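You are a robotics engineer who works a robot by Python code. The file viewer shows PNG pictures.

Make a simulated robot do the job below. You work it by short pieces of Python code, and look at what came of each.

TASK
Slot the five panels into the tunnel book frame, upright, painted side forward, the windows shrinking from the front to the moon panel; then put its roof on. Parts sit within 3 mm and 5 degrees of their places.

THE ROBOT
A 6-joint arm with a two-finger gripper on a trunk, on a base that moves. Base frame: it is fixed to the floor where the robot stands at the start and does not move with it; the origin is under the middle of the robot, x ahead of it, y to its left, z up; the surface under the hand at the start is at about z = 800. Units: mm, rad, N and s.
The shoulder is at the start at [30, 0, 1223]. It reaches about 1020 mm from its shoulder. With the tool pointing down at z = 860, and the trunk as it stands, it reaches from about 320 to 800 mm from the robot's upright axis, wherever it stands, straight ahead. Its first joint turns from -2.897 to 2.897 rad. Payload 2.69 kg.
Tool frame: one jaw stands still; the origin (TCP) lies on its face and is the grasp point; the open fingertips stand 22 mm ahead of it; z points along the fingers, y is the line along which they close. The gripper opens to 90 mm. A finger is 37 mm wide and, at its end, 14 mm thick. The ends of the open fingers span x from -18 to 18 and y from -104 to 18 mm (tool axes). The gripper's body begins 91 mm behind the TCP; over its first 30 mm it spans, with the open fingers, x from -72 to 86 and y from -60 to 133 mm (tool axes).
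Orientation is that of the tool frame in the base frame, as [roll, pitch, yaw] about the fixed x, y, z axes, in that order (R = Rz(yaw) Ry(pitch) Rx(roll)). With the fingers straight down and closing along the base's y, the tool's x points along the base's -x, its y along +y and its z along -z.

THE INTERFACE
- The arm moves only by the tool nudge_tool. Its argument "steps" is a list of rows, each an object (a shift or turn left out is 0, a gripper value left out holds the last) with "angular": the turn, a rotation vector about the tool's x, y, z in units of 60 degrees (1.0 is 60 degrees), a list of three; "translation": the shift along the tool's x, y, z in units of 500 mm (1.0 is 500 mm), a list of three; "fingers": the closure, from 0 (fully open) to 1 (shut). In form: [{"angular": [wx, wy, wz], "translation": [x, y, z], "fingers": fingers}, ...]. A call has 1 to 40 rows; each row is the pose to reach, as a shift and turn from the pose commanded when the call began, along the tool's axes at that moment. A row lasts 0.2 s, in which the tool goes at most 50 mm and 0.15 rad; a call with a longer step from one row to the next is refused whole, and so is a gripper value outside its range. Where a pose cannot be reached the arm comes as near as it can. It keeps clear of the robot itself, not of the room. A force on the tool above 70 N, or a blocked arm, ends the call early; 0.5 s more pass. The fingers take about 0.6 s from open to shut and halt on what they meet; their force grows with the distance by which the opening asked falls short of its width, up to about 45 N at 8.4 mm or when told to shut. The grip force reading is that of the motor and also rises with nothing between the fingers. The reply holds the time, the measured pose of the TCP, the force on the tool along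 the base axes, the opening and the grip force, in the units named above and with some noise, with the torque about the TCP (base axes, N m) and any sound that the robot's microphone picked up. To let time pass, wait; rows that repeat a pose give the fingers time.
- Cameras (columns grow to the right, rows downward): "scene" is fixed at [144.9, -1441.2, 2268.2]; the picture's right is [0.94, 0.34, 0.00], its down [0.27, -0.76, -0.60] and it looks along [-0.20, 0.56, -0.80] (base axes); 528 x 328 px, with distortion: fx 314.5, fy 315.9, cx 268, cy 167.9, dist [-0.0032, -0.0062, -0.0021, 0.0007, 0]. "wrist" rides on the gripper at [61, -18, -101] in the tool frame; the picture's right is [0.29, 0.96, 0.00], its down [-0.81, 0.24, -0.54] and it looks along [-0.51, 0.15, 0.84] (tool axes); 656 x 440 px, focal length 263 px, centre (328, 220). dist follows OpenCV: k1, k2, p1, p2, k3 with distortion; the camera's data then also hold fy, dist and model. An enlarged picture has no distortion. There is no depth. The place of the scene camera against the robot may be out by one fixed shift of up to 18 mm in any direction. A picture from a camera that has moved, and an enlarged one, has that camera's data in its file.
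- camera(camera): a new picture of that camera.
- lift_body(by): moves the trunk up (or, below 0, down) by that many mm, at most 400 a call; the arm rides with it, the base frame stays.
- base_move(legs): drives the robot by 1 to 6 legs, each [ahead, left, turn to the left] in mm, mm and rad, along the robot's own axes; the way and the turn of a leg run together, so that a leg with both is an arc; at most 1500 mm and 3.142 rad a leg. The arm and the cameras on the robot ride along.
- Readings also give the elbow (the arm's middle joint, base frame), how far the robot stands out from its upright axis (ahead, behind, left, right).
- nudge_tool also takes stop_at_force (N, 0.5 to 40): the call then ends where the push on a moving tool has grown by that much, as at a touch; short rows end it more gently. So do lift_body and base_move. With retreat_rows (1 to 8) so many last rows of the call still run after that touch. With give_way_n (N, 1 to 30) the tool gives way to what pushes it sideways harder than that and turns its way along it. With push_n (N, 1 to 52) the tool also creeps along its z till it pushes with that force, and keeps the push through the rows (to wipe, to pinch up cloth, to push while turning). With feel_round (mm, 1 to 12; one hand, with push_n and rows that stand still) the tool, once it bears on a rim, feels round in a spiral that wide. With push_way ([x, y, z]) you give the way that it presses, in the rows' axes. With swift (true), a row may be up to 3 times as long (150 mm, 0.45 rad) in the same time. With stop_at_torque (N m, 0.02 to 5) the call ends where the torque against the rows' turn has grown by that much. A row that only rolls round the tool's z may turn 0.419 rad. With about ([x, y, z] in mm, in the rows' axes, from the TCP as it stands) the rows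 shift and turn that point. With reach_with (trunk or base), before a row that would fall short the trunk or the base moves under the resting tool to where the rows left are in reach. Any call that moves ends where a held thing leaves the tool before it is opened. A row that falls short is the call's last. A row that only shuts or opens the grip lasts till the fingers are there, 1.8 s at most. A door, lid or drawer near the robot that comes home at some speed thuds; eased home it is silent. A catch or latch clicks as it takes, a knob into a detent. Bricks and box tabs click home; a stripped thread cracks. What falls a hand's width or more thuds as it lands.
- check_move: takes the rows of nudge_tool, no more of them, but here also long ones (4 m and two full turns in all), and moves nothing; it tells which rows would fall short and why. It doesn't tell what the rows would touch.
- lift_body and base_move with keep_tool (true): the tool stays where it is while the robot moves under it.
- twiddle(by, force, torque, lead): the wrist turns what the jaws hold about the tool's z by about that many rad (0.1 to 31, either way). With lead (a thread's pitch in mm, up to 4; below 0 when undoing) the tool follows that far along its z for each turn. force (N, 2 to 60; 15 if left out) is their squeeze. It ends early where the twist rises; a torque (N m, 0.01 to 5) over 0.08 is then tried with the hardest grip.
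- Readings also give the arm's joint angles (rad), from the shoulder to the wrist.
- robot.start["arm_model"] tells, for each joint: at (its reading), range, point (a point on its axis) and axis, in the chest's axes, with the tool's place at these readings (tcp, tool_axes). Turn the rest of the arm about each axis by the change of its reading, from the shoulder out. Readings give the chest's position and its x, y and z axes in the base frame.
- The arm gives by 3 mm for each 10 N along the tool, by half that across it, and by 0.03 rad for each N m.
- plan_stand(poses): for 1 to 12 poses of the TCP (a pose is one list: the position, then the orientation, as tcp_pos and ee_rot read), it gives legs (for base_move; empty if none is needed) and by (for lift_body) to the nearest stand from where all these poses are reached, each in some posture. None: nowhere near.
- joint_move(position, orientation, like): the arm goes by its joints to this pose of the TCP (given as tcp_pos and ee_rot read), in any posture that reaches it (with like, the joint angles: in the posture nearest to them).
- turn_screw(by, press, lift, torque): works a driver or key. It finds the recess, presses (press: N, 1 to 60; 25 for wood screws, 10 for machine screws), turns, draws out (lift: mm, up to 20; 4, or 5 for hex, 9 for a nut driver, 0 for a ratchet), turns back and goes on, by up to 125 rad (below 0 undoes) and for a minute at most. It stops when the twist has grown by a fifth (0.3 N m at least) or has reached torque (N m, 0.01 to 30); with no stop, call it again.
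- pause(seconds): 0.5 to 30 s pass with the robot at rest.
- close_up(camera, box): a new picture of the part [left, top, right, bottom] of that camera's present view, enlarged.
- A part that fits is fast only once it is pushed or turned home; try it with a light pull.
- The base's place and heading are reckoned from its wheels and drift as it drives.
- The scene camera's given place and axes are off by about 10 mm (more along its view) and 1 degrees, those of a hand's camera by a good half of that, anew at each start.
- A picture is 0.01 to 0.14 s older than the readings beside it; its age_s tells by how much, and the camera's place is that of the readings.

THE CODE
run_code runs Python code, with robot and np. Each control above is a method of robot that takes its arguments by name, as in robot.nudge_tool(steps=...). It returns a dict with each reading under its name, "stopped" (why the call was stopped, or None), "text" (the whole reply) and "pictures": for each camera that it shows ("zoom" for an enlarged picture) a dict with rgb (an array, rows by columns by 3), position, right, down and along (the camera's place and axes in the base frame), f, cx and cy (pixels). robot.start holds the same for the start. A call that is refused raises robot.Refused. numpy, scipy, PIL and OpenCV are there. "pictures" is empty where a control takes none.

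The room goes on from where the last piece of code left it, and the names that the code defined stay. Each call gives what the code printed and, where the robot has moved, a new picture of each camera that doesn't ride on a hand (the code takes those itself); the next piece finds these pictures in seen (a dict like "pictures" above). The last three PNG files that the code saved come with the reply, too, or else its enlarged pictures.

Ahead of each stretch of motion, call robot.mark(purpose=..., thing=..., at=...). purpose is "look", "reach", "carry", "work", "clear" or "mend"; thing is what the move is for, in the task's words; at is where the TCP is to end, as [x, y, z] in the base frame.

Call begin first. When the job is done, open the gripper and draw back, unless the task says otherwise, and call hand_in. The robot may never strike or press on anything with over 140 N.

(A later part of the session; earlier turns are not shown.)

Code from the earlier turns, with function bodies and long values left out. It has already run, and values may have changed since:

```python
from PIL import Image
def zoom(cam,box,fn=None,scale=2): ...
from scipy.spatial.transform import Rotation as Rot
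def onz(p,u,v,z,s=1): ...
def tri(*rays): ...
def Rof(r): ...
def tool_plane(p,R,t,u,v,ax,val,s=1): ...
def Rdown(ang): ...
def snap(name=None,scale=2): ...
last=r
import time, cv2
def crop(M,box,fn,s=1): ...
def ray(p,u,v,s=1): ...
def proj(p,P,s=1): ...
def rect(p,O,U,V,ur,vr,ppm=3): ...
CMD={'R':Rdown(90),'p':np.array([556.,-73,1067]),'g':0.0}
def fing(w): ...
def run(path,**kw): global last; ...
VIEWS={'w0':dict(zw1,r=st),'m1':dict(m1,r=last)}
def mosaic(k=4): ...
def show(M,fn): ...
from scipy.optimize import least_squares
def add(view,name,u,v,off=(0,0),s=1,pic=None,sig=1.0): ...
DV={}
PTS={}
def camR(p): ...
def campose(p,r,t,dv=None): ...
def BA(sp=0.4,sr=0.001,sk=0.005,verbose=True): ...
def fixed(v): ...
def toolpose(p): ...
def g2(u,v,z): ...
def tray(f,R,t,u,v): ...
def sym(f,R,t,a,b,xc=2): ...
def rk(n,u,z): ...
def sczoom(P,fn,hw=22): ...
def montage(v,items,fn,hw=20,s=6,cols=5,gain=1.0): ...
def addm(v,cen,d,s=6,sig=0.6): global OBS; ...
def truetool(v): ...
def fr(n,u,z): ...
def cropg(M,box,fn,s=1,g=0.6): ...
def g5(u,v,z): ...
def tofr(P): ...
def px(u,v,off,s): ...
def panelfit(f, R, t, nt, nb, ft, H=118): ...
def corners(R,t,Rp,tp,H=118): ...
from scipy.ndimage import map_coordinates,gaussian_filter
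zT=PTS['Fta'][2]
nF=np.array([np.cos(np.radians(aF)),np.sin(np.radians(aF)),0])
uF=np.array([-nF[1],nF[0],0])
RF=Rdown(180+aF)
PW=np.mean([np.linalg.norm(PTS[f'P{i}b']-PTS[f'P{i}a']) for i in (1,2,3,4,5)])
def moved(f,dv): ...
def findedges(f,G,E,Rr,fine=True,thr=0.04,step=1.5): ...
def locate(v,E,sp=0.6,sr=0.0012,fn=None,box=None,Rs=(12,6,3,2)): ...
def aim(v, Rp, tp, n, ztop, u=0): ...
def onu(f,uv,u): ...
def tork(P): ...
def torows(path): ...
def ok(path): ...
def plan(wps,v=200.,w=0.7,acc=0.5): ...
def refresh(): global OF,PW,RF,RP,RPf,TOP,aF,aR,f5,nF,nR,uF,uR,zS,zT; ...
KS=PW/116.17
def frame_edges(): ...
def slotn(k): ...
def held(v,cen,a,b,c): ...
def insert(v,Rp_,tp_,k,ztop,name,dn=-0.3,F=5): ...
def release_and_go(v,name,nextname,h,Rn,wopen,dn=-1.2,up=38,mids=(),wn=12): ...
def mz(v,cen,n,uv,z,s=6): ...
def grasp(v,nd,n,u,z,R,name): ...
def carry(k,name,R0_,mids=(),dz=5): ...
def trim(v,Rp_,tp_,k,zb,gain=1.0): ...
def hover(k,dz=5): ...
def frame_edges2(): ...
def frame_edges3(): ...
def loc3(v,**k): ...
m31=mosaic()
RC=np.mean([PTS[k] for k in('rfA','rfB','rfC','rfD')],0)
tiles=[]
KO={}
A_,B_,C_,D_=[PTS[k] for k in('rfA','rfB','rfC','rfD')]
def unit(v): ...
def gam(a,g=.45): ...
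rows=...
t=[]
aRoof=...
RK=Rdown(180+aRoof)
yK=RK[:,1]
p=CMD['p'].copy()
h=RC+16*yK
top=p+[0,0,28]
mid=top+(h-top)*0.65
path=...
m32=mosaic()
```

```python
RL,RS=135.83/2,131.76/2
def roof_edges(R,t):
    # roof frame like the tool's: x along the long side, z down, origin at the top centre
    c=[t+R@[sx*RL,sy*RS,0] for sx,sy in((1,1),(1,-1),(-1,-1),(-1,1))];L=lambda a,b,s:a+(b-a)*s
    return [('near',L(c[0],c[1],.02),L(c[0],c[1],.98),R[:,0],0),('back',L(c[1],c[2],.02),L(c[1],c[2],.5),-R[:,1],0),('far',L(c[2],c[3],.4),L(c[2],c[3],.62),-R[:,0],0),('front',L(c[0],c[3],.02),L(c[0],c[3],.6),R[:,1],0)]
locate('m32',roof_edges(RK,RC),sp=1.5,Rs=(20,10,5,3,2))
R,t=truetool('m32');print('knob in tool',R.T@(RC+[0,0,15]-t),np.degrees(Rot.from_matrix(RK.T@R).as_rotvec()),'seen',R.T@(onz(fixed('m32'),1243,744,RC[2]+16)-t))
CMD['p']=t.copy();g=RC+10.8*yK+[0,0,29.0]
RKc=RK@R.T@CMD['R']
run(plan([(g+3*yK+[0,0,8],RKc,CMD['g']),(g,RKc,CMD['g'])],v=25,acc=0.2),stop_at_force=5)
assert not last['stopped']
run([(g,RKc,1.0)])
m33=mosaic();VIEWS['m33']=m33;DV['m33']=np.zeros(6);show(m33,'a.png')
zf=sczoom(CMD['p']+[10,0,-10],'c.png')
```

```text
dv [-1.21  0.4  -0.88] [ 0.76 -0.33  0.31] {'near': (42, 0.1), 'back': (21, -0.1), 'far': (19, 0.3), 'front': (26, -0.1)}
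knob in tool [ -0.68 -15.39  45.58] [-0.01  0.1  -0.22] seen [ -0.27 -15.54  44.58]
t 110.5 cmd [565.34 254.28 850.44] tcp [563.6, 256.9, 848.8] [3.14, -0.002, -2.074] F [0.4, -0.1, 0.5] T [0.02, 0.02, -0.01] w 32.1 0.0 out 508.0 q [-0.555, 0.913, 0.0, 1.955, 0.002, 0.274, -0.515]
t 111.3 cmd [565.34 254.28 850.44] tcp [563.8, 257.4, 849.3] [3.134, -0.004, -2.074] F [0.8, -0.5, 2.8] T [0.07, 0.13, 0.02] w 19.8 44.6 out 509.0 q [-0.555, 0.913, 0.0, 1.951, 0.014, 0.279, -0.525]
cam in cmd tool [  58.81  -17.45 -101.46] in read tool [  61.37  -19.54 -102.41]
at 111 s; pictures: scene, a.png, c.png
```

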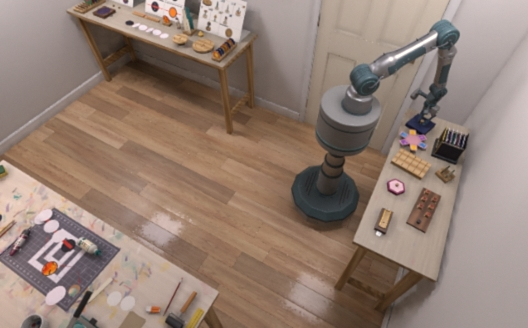

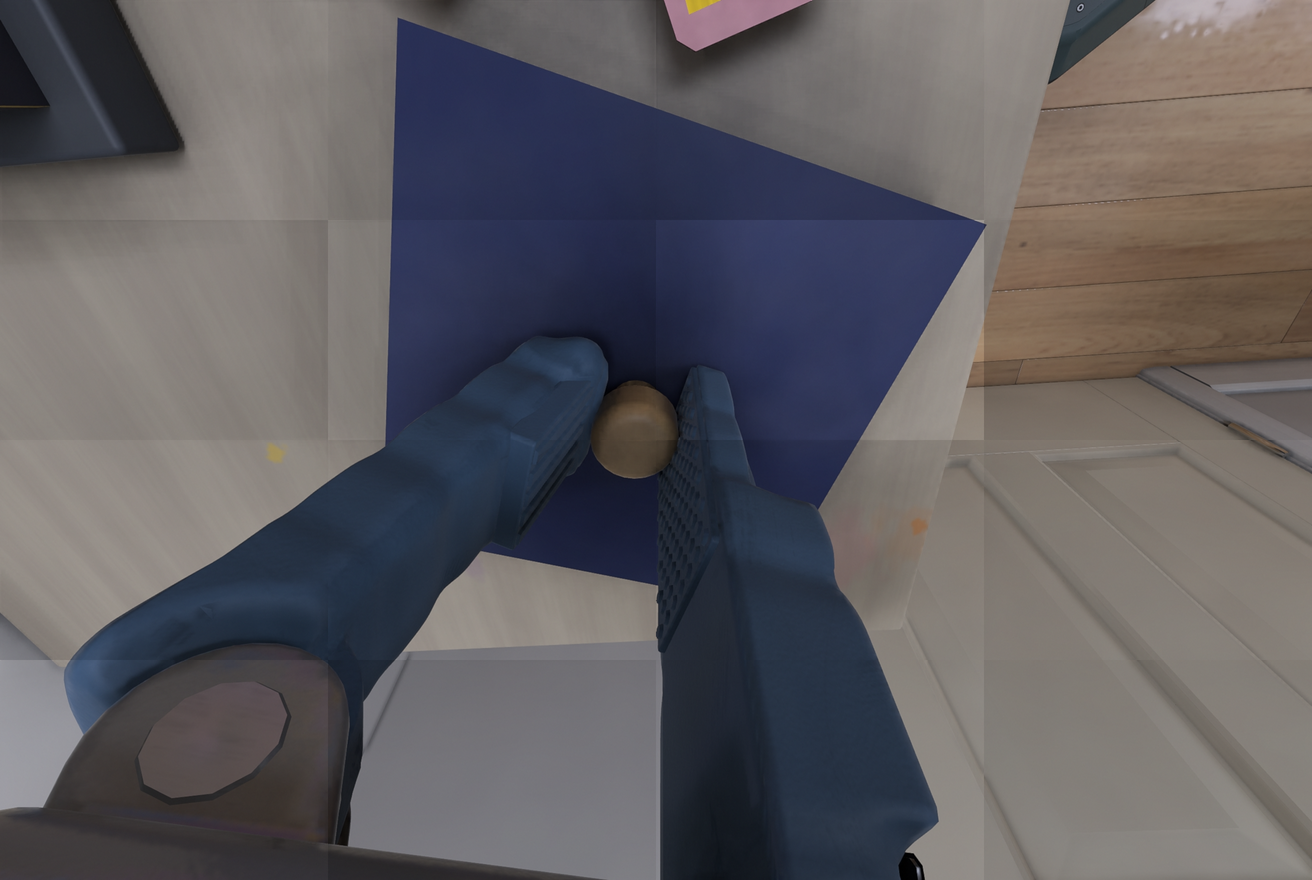

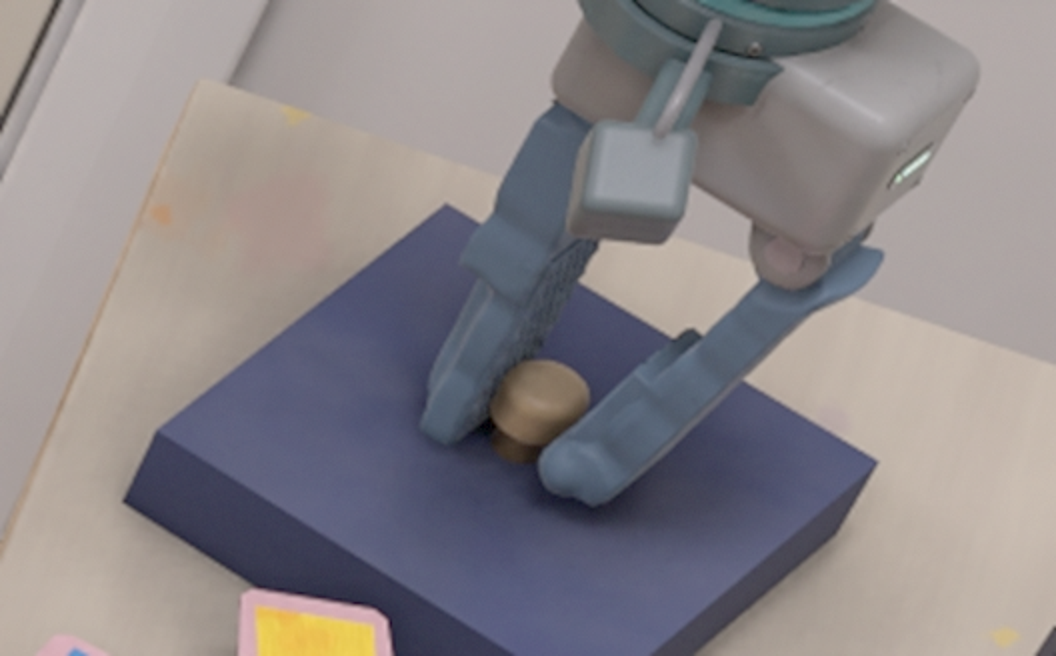

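```python
NC=61*KS
CMD['p']=(toolpose(m33)[1]+CMD['p'])/2
p=CMD['p'].copy();Rc=RF@RK.T@RKc;h=fr(NC-10.3,22,1000);p2=p.copy();p2[2]=1005
path=plan([(p+[0,0,15],RKc,1.0,60),(p2,RKc,1.0),(h,Rc,1.0)],v=170,acc=0.5);ok(path)
robot.mark(purpose='carry',thing='roof',at=list(map(float,fr(NC-10.3,0,964))))
run(path)
m34=mosaic();VIEWS['m34']=m34;DV['m34']=np.zeros(6);show(m34,'a.png')
zf=sczoom(fr(61,0,940),'c.png',30)
```

```text
15 every row is in reach
t 114.7 cmd [ 730.17  106.22 1000.  ] tcp [729.0, 107.4, 999.3] [3.135, 0.002, -1.711] F [-0.2, 0.5, -0.3] T [-0.01, 0.03, 0.0] w 19.8 45.2 out 673.0 q [-0.183, 0.752, 0.0, 1.655, 0.005, 0.738, -1.25]
cam in cmd tool [  60.77  -20.25 -102.2 ] in read tool [  61.83  -20.6  -103.06]
at 115 s; pictures: scene, a.png, c.png
```

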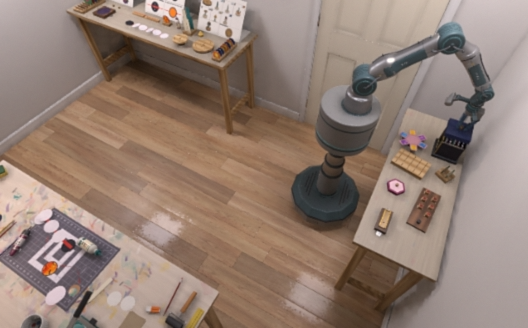

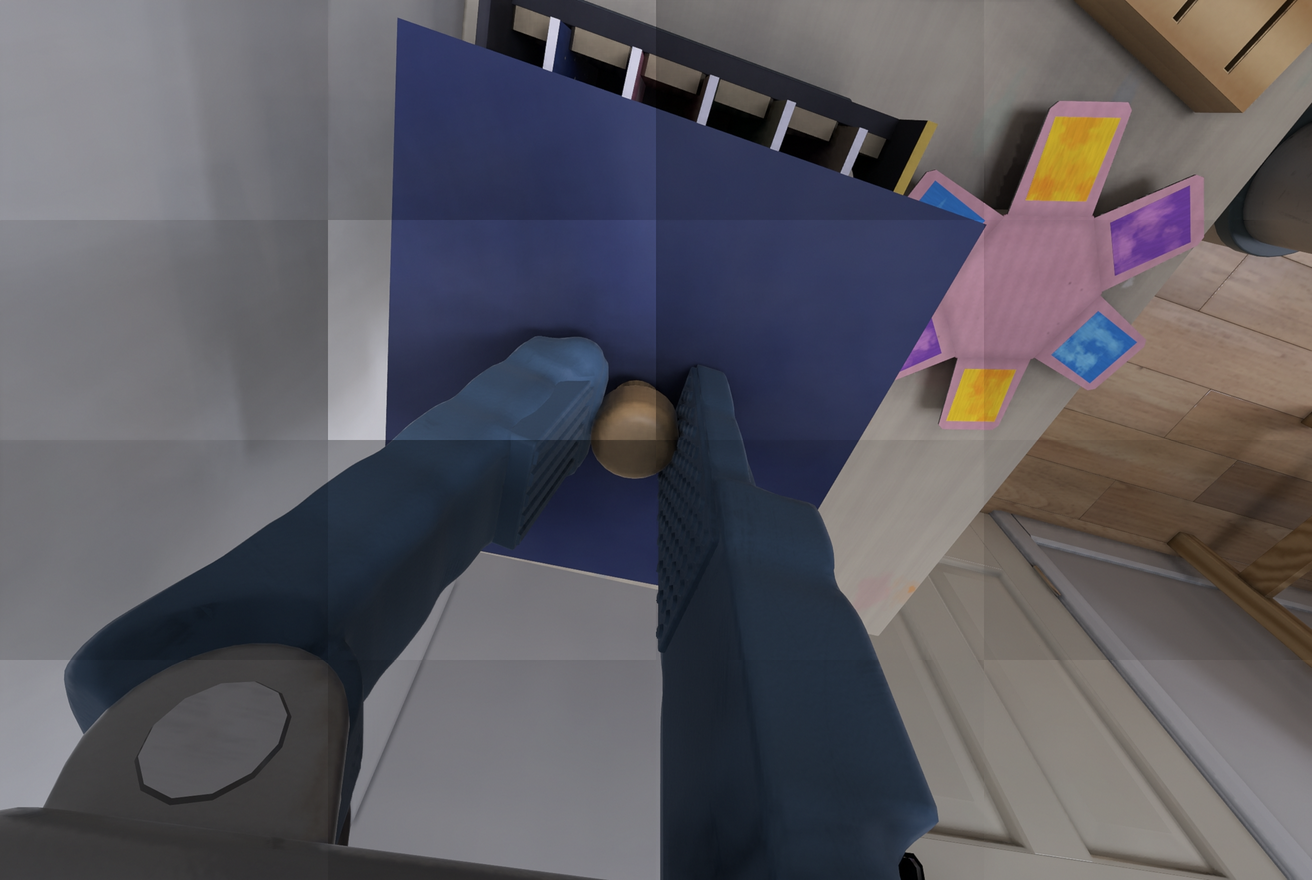

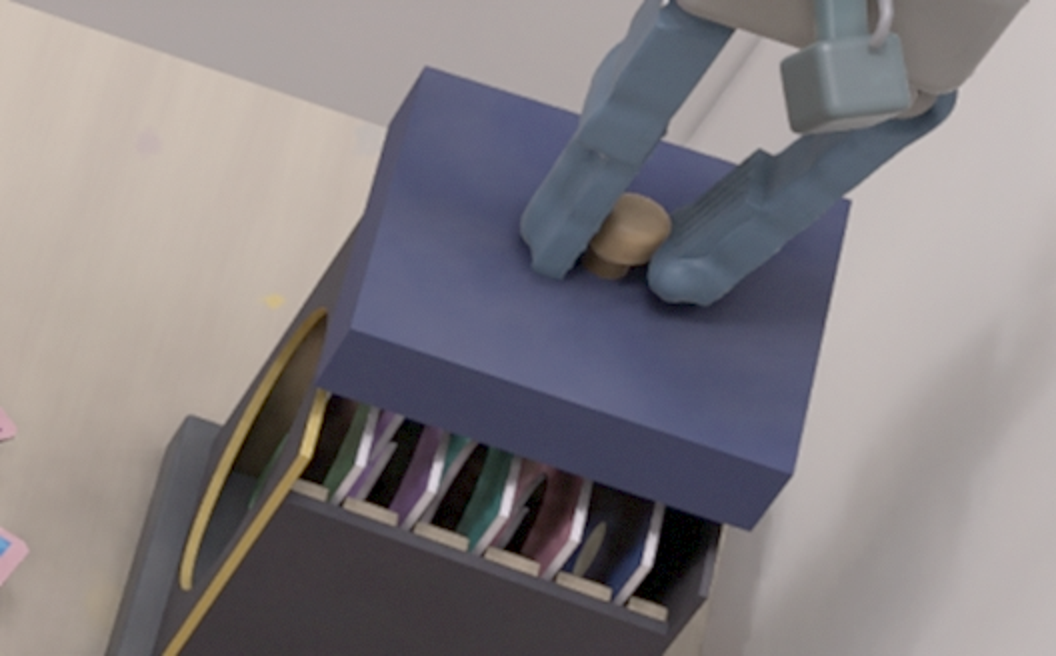

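```python
def rooffit(v,z0=None):
    f=fixed(v);R,t=truetool(v);G=gaussian_filter(f['rgb'][...,0].astype(float)/(f['rgb'][...,2].astype(float)+8)*200,0.6)
    G2=gaussian_filter(f['rgb'].astype(float).mean(2),0.6)
    z=np.array([0,-10.3,29,0,0,0.]) if z0 is None else z0.copy()
    pose=lambda z:(R@Rot.from_rotvec(z[3:]).as_matrix(),t+R@z[:3])
    for Rr in(25,12,6,3,2):
        Rr_,tr=pose(z);o=findedges(f,G2,roof_edges(Rr_,tr),Rr,thr=0.15)
        L=np.array([Rr_.T@(x[1]-tr) for x in o]);q=np.array([x[2] for x in o]);nn=np.array([x[3] for x in o]);w=np.ones(len(o))
        def e_(z): a,b=pose(z);return ((proj(f,L@a.T+b)-q)*nn).sum(1)
        for it in range(6):
            z=least_squares(lambda z:np.r_[w*e_(z),z[3:]/0.05],z,x_scale=[1,1,1,.01,.01,.01]).x;e=e_(z);w=1/np.sqrt(1+(e/max(.5,Rr/6))**2)
    nm=np.array([x[0] for x in o]);print(v,'roof in tool',z[:3],np.degrees(z[3:]),{k:(int((nm==k).sum()),round(float(np.median(np.abs(e[nm==k]))),1)) for k in dict.fromkeys(map(str,nm))})
    return z
z33=rooffit('m33');z34=rooffit('m34',z33)
E=[e for e in frame_edges3() if e[0] in('walla','innera','endfa','endra','ftenda')]
F=lambda n,u,z:fr(n*KS,u*KS,z)
E+=[('ftin',F(1.75,-63,zT),F(1.75,-47,zT),-nF,0),('ftout',F(-1.7,-63,zT),F(-1.7,-47,zT),-nF,1),('bkout',F(123.7,-56,zT),F(123.7,-47,zT),nF,0)]
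locate('m34',E,Rs=(16,8,3.5,3,2),sr=np.array([.0012,.0012,.01]),sp=np.array([2,2,.6]),fn='a.png',box=[880,0,2000,480])
def roofnow(v,z):
    R,t=truetool(v);Rr_,tr=R@Rot.from_rotvec(z[3:]).as_matrix(),t+R@z[:3]
    C=np.array([tofr(tr+Rr_@[sx*RL,sy*RS,26.4]) for sx,sy in((1,1),(1,-1),(-1,-1),(-1,1))]);print(C,'centre',C.mean(0),'want',NC,'tilt',np.degrees(Rot.from_matrix(RF.T@Rr_).as_rotvec()));return Rr_,tr,C
roofnow('m34',z34);roofnow('m34',z33);
```

```text
m33 roof in tool [ -0.46 -10.4   27.92] [ 1.24 -0.17 -0.2 ] {'near': (42, 0.0), 'back': (21, 0.1), 'far': (19, 0.0), 'front': (26, 0.1)}
m34 roof in tool [ -0.47 -10.37  27.9 ] [ 1.33 -0.14 -0.2 ] {'near': (14, 0.1), 'back': (21, 0.1), 'far': (19, 0.0), 'front': (26, 0.0)}
dv [-2.46 -0.   -0.36] [ 0.    0.13 -6.42] {'walla': (42, -0.2), 'innera': (44, -0.2), 'endfa': (9, 0.1), 'endra': (12, -0.2), 'ftin': (10, -0.1), 'bkout': (3, 0.1)}
[[ -5.5  -45.54 945.14]
 [126.23 -46.07 947.49]
 [126.78  89.76 947.73]
 [ -4.96  90.29 945.38]] centre [ 60.64  22.11 946.44] want 60.77315069336451 tilt [ 1.02 -0.1   0.23]
[[ -5.53 -45.54 945.19]
 [126.22 -46.07 947.34]
 [126.76  89.76 947.64]
 [ -4.98  90.29 945.5 ]] centre [ 60.62  22.11 946.42] want 60.77315069336451 tilt [ 0.93 -0.13  0.23]
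at 115 s; pictures: a.png
```

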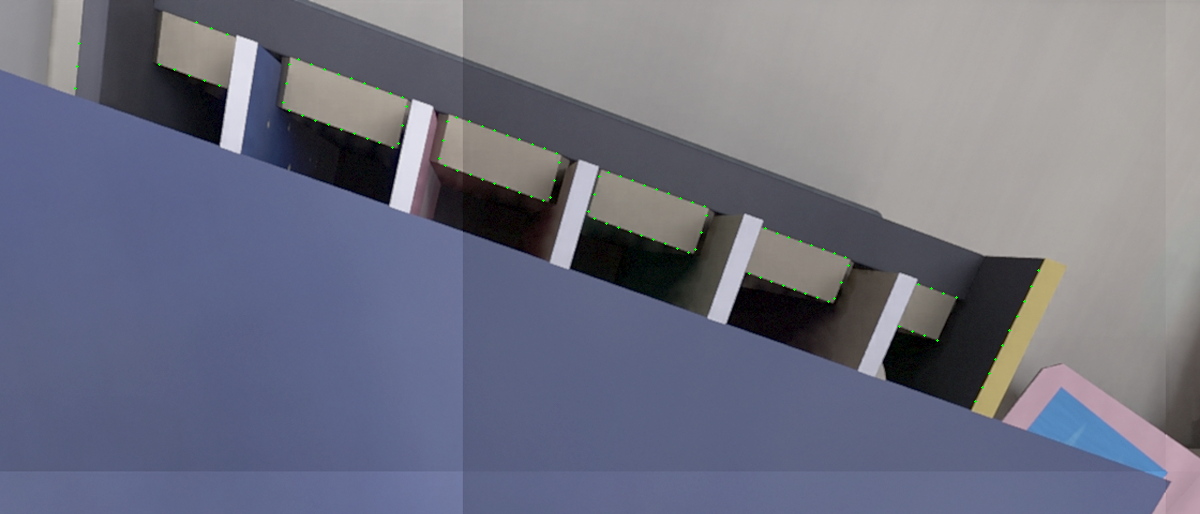

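```python
def aimroof(v,z,zb,dn=0,du=0):
    R,t=truetool(v);Rz=Rot.from_rotvec(z[3:]).as_matrix();Rw=RF@Rz.T;tw=fr(NC+dn,du,zb+26.4)-Rw@z[:3]
    cp,cR=VIEWS[v]['cmd'];Q=Rot.from_rotvec(DV[v][3:]).as_matrix();return cp+Q.T@(tw-t),Rw@R.T@cR
zr=(z33+z34)/2
p1_,R1_=aimroof('m34',zr,zT+3.8)
run(plan([(p1_,R1_,1.0)],v=35,acc=0.5))
m35=mosaic();VIEWS['m35']=m35;DV['m35']=DV['m34'].copy();show(m35,'a.png')
zf=sczoom(fr(61,0,940),'c.png',30)
z35=rooffit('m35',zr)
zB=PTS['blue1'][2];print(zB)
t=[gam(rect(fixed(v),fr(0,0,814),nF,-uF,(-25,145),(62,92),7),.6) for v in('m19','m29','m31','m35')]
Image.fromarray(np.vstack(t)).save('b.png')
```

```text
t 116.3 cmd [728.29  84.23 989.8 ] tcp [727.5, 85.3, 988.1] [3.127, -0.004, -1.712] F [0.7, -0.3, -0.4] T [0.0, -0.03, 0.01] w 19.8 44.9 out 672.0 q [-0.148, 0.763, 0.0, 1.67, 0.002, 0.719, -1.283]
cam in cmd tool [  60.76  -18.22 -101.21] in read tool [  62.08  -19.39 -102.65]
m35 roof in tool [ -0.51 -10.41  27.9 ] [ 1.34 -0.14 -0.2 ] {'near': (19, 0.0), 'back': (21, 0.1), 'far': (19, 0.0), 'front': (23, 0.0)}
821.1861707602569
at 116 s; pictures: scene, a.png, c.png, b.png
```

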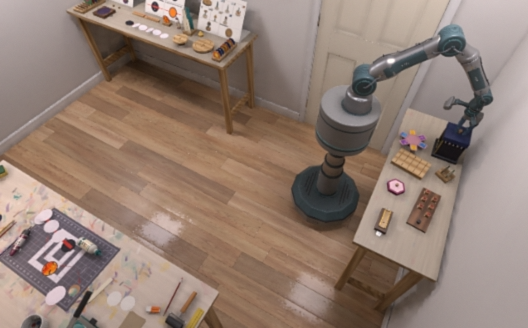

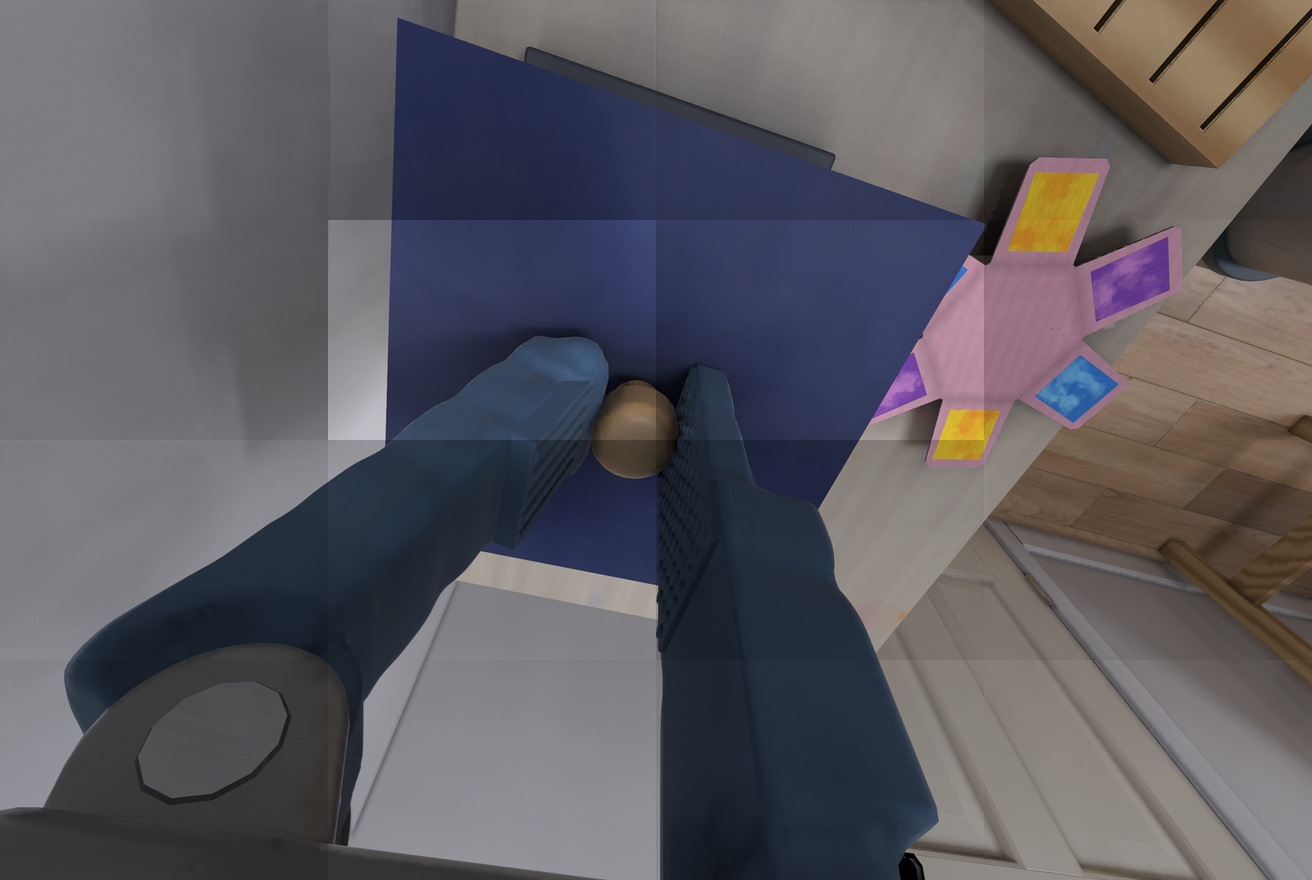

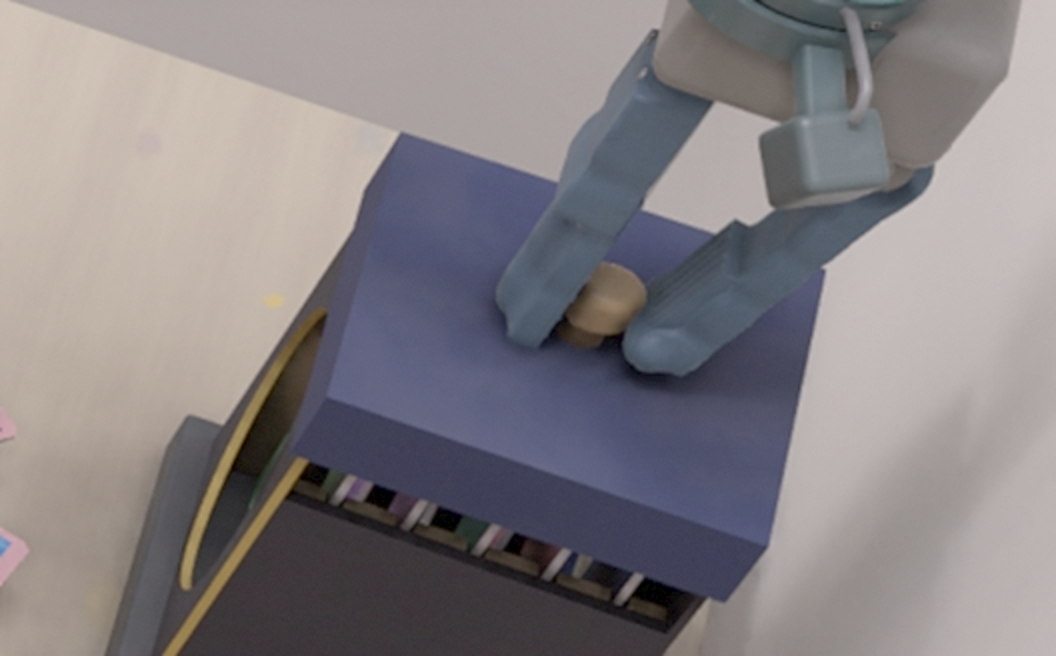

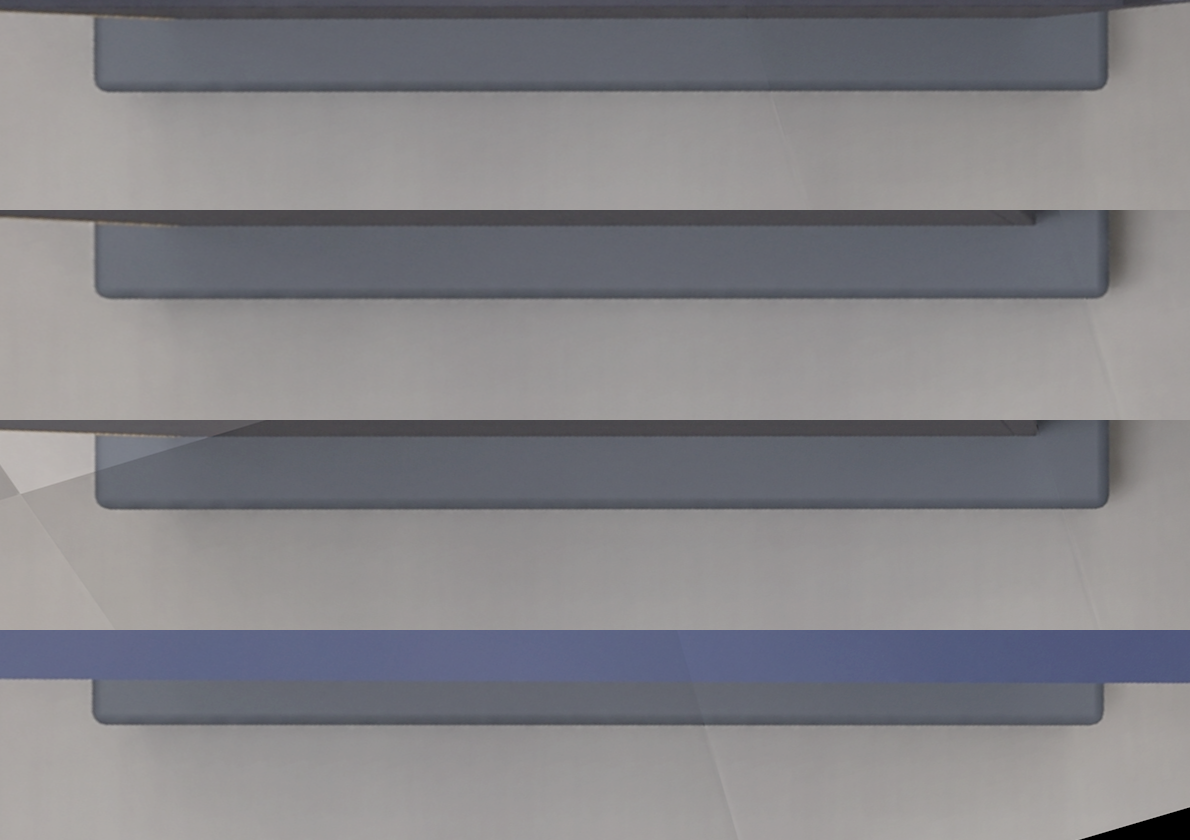

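```python
print('as assumed');roofnow('m35',zr)
ims=[rect(fixed(v),fr(0,0,zB),nF,-uF,(-190,-85),(-10,135),4).astype(np.float32) for v in('m34','m35')]
ims=[cv2.GaussianBlur(a[...,1]/(a.sum(2)+1)*3+a[...,2]/(a.sum(2)+1)*1.5,(0,0),1.5) for a in ims]
cc,Wm=cv2.findTransformECC(ims[0],ims[1],np.eye(2,3,dtype=np.float32),cv2.MOTION_EUCLIDEAN,(3,100,1e-6));c=np.array([210,290,1.]);print('star shift (n,-u) mm',(Wm@c-c[:2])/4,'rot mrad',Wm[1,0]*1000,cc)
def plate_edges(): return [('near',fr(-8,-74.6,814),fr(130,-74.6,814),-uF,0)]+[('fr',fr(-11.4,-70.6,814),fr(-11.4,-72.6,814),-nF,0)]*4+[('bk',fr(133.35,-70.6,814),fr(133.35,-72.6,814),nF,0)]*4
def locp(v): locate(v,plate_edges(),Rs=(16,8,3.5,3,2),sr=np.array([.0008,.0008,.01]),sp=np.array([3,3,.6]))
locp('m35');roofnow('m35',zr);
```

```text
as assumed
[[ -5.44 -68.19 934.32]
 [126.31 -68.64 935.65]
 [126.78  67.19 935.17]
 [ -4.97  67.64 933.84]] centre [ 60.67  -0.5  934.75] want 60.77315069336451 tilt [0.58 0.2  0.2 ]
star shift (n,-u) mm [0.12 1.07] rot mrad 6.4814496 0.8917723240699137
dv [-1.73  0.87 -0.01] [ 0.02  0.03 -5.86] {'near': (46, -0.0), 'fr': (12, 0.0), 'bk': (12, -0.0)}
[[ -4.82 -67.26 934.66]
 [126.93 -67.64 936.  ]
 [127.33  68.19 935.53]
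 [ -4.43  68.57 934.19]] centre [ 61.25   0.46 935.1 ] want 60.77315069336451 tilt [0.58 0.2  0.16]
at 116 s; pictures: none, as the robot has not moved
```

```python
p=CMD['p'].copy();d=-0.5*nF-0.35*uF
pc,Rc=aimroof('m35',zr,920);pd,_=aimroof('m35',zr,905.5)
run(plan([(p+d+[0,0,-1.5],CMD['R'],1.0,6),(p+d+[0,0,-7],CMD['R'],1.0,10),(pc,Rc,1.0,18),(pd,Rc,1.0,14)],acc=0.2),stop_at_force=6);print(last['text'][-250:])
m36=mosaic();VIEWS['m36']=m36;locp('m36');show(m36,'a.png')
z36=rooffit('m36',zr);roofnow('m36',z36)
zf=sczoom(fr(61,0,900),'c.png',30)
```

```text
STOPPED stopped in row 13: the force on the tool changed by as much as was asked; the commanded pose now lies on the row's line, as far along as the tool got
t 119.6 cmd [727.8  85.5 963.8] tcp [727.8, 85.5, 963.8] [3.115, 0.0, -1.713] F [0.1, 0.8, 2.0] T [-0.06, -0.05, 0.0] w 19.8 44.5 out 674.0 q [-0.145, 0.815, 0.0, 1.656, 0.01, 0.693, -1.295]
8, 0.3, 1222.7]
chest axes: [[1.0, 0.0003, -0.0034], [-0.0003, 1.0, -0.0005], [0.0034, 0.0005, 1.0]]
stopped in row 13: the force on the tool changed by as much as was asked; the commanded pose now lies on the row's line, as far along as the tool got
cam in cmd tool [  61.92  -20.13 -101.38] in read tool [  62.15  -20.46 -101.18]
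dv [-2.17 -0.22 -0.23] [-0.    0.03 -4.13] {'near': (46, 0.0), 'fr': (12, -0.0), 'bk': (12, -0.0)}
m36 roof in tool [ -0.46 -10.4   27.9 ] [ 1.33  0.02 -0.2 ] {'near': (18, 0.0), 'back': (21, 0.1), 'far': (19, 0.1), 'front': (23, 0.0)}
[[ -4.59 -67.95 909.25]
 [127.17 -68.29 909.02]
 [127.52  67.54 908.84]
 [ -4.24  67.88 909.07]] centre [ 61.46  -0.2  909.04] want 60.77315069336451 tilt [-0.1   0.08  0.15]
at 120 s; pictures: scene, a.png, c.png
```

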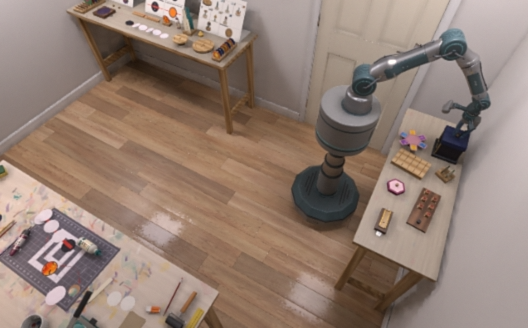

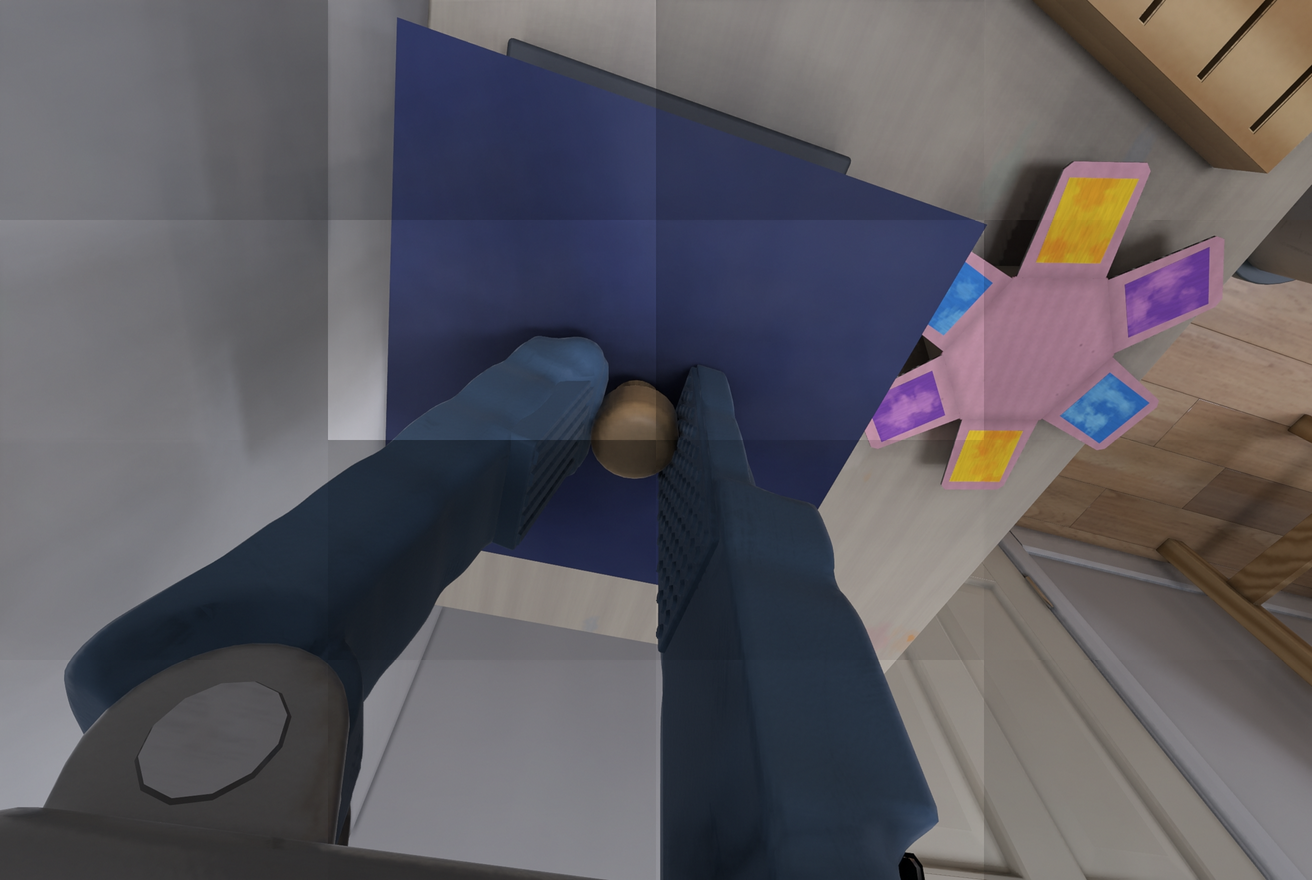

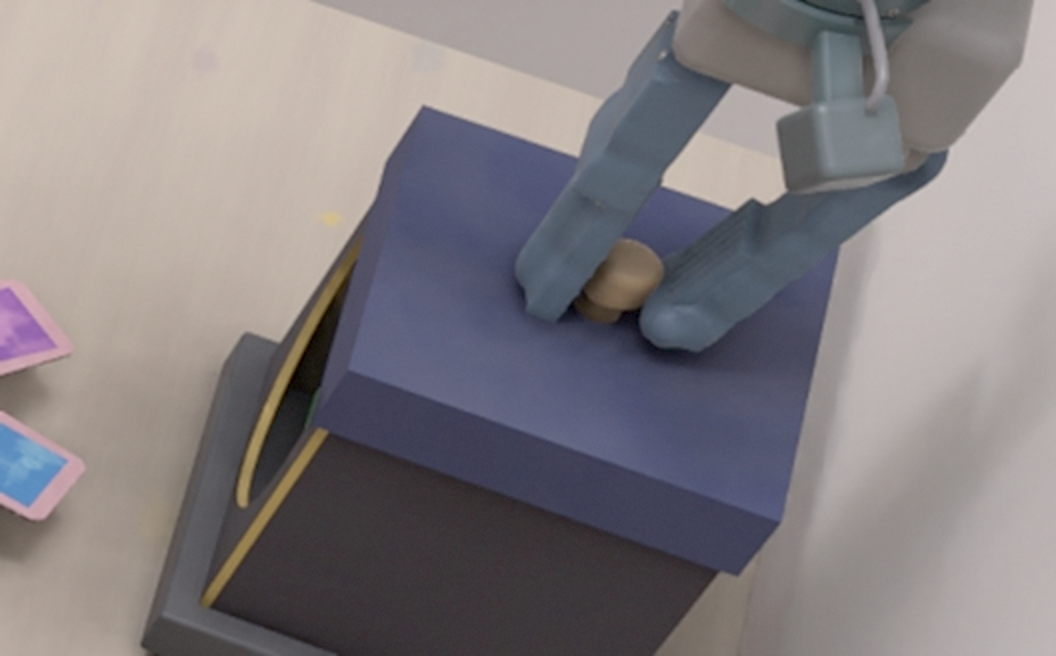

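```python
CMD['p']=toolpose(m36)[1].copy();p=CMD['p'].copy();R=CMD['R'];end=fr(-130,20,1040)
robot.mark(purpose='clear',thing='roof',at=list(map(float,end)))
run([(p,R,fing(36))])
path=plan([(p-3*nF+[0,0,2],R,fing(36),20),(p-5*nF+[0,0,45],R,fing(45),100),(end,RF,0.0)],acc=0.3);ok(path);run(path)
m37=mosaic();VIEWS['m37']=m37;DV['m37']=DV['m36'].copy();show(m37,'a.png')
z=zoom('scene',[380,100,480,200],'b.png')
f=fixed('m37')
Image.fromarray(gam(rect(f,fr(-2,0,zT),-uF,np.array([0,0,-1.]),(-85,85),(-20,145),5),.5)).save('c.png')
```

```text
t 120.4 cmd [730.24  83.9  963.82] tcp [727.0, 85.0, 963.8] [3.115, 0.0, -1.713] F [-0.2, -0.2, 0.6] T [0.01, -0.04, 0.03] w 35.9 0.0 out 673.0 q [-0.145, 0.813, 0.0, 1.658, 0.01, 0.691, -1.295]
10 every row is in reach
t 122.8 cmd [ 551.2   129.55 1040.  ] tcp [548.0, 127.9, 1039.9] [3.141, -0.002, -1.712] F [0.7, 0.1, 0.4] T [-0.03, -0.01, 0.01] w 87.8 0.0 out 535.0 q [-0.314, 0.396, 0.0, 2.215, 0.002, 0.532, -1.117]
cam in cmd tool [  62.6   -17.55 -101.2 ] in read tool [  60.72  -20.46 -101.19]
at 123 s; pictures: scene, a.png, b.png, c.png
```

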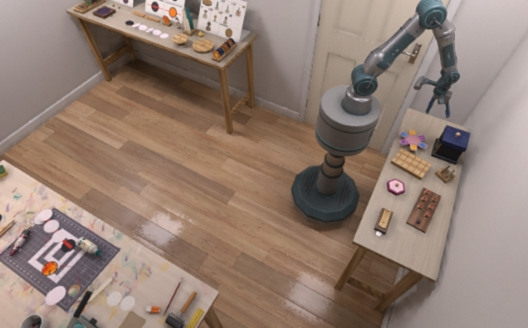

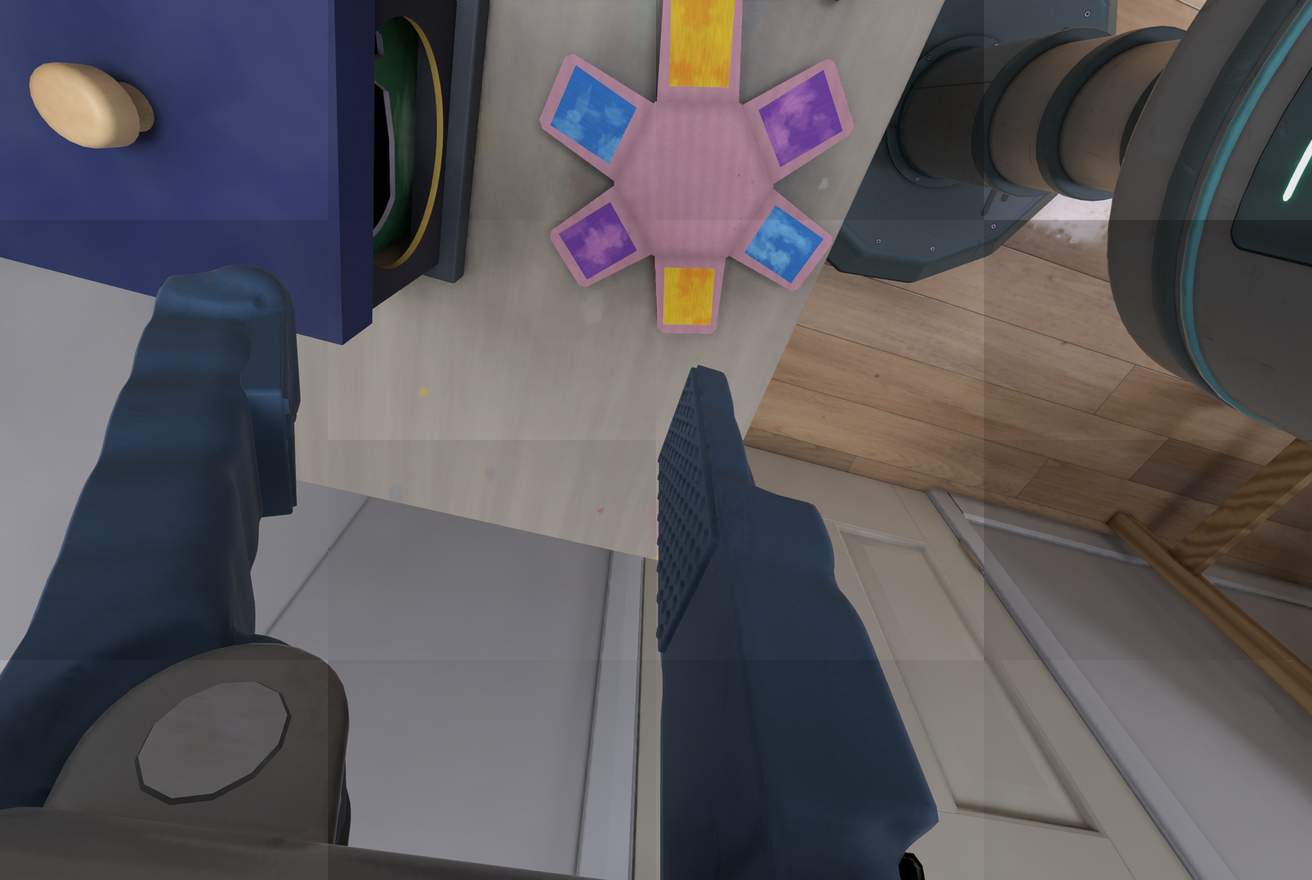

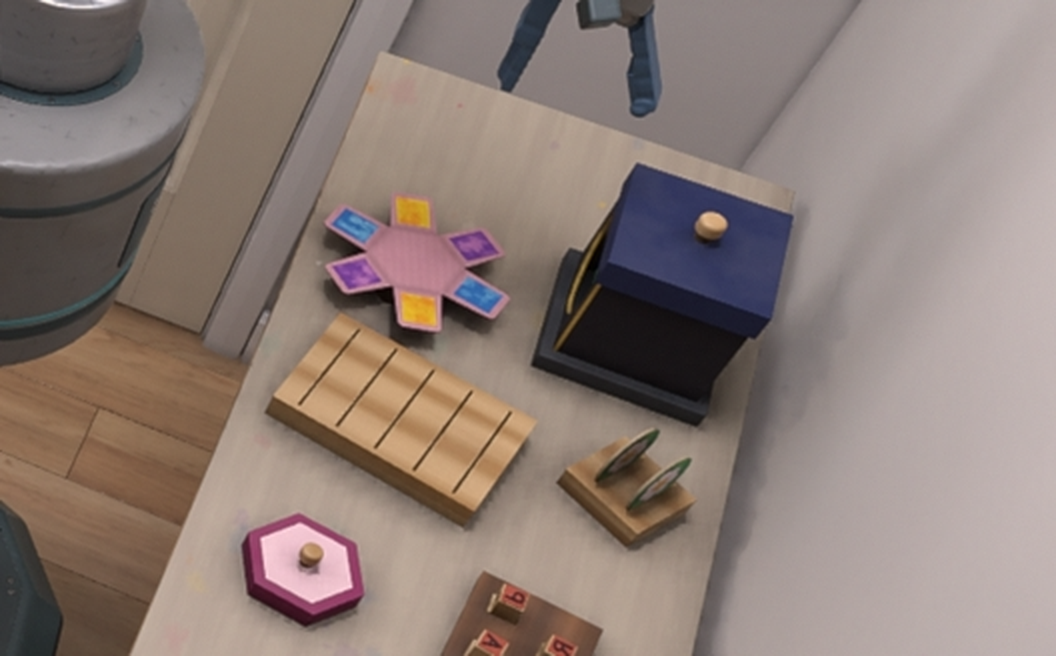

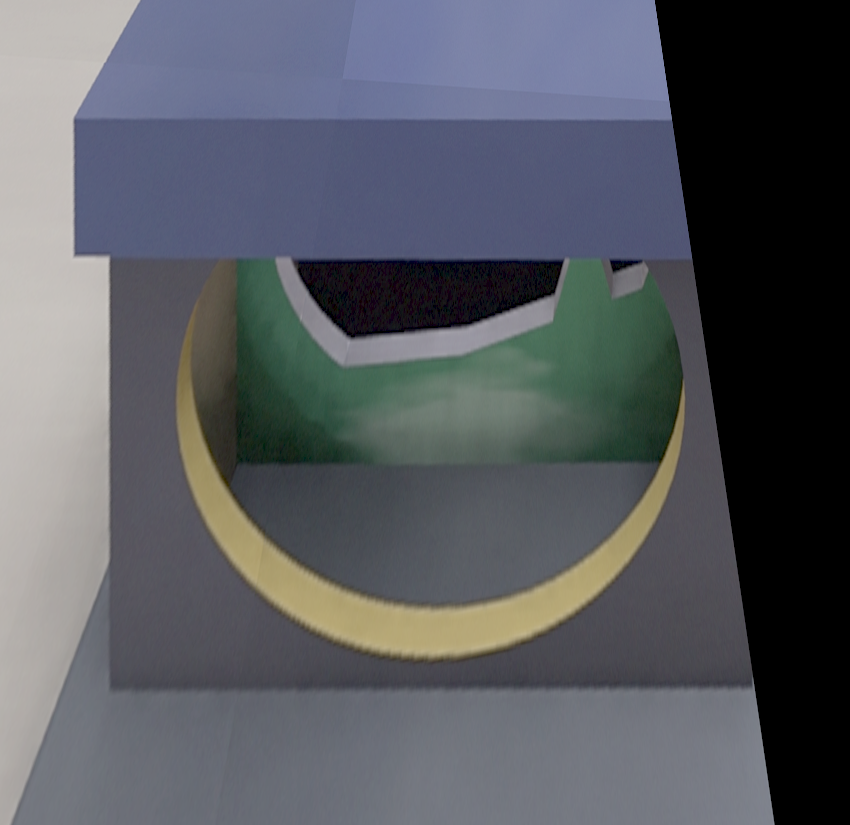

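Request:
hand_in()

```text
Handed in.
```

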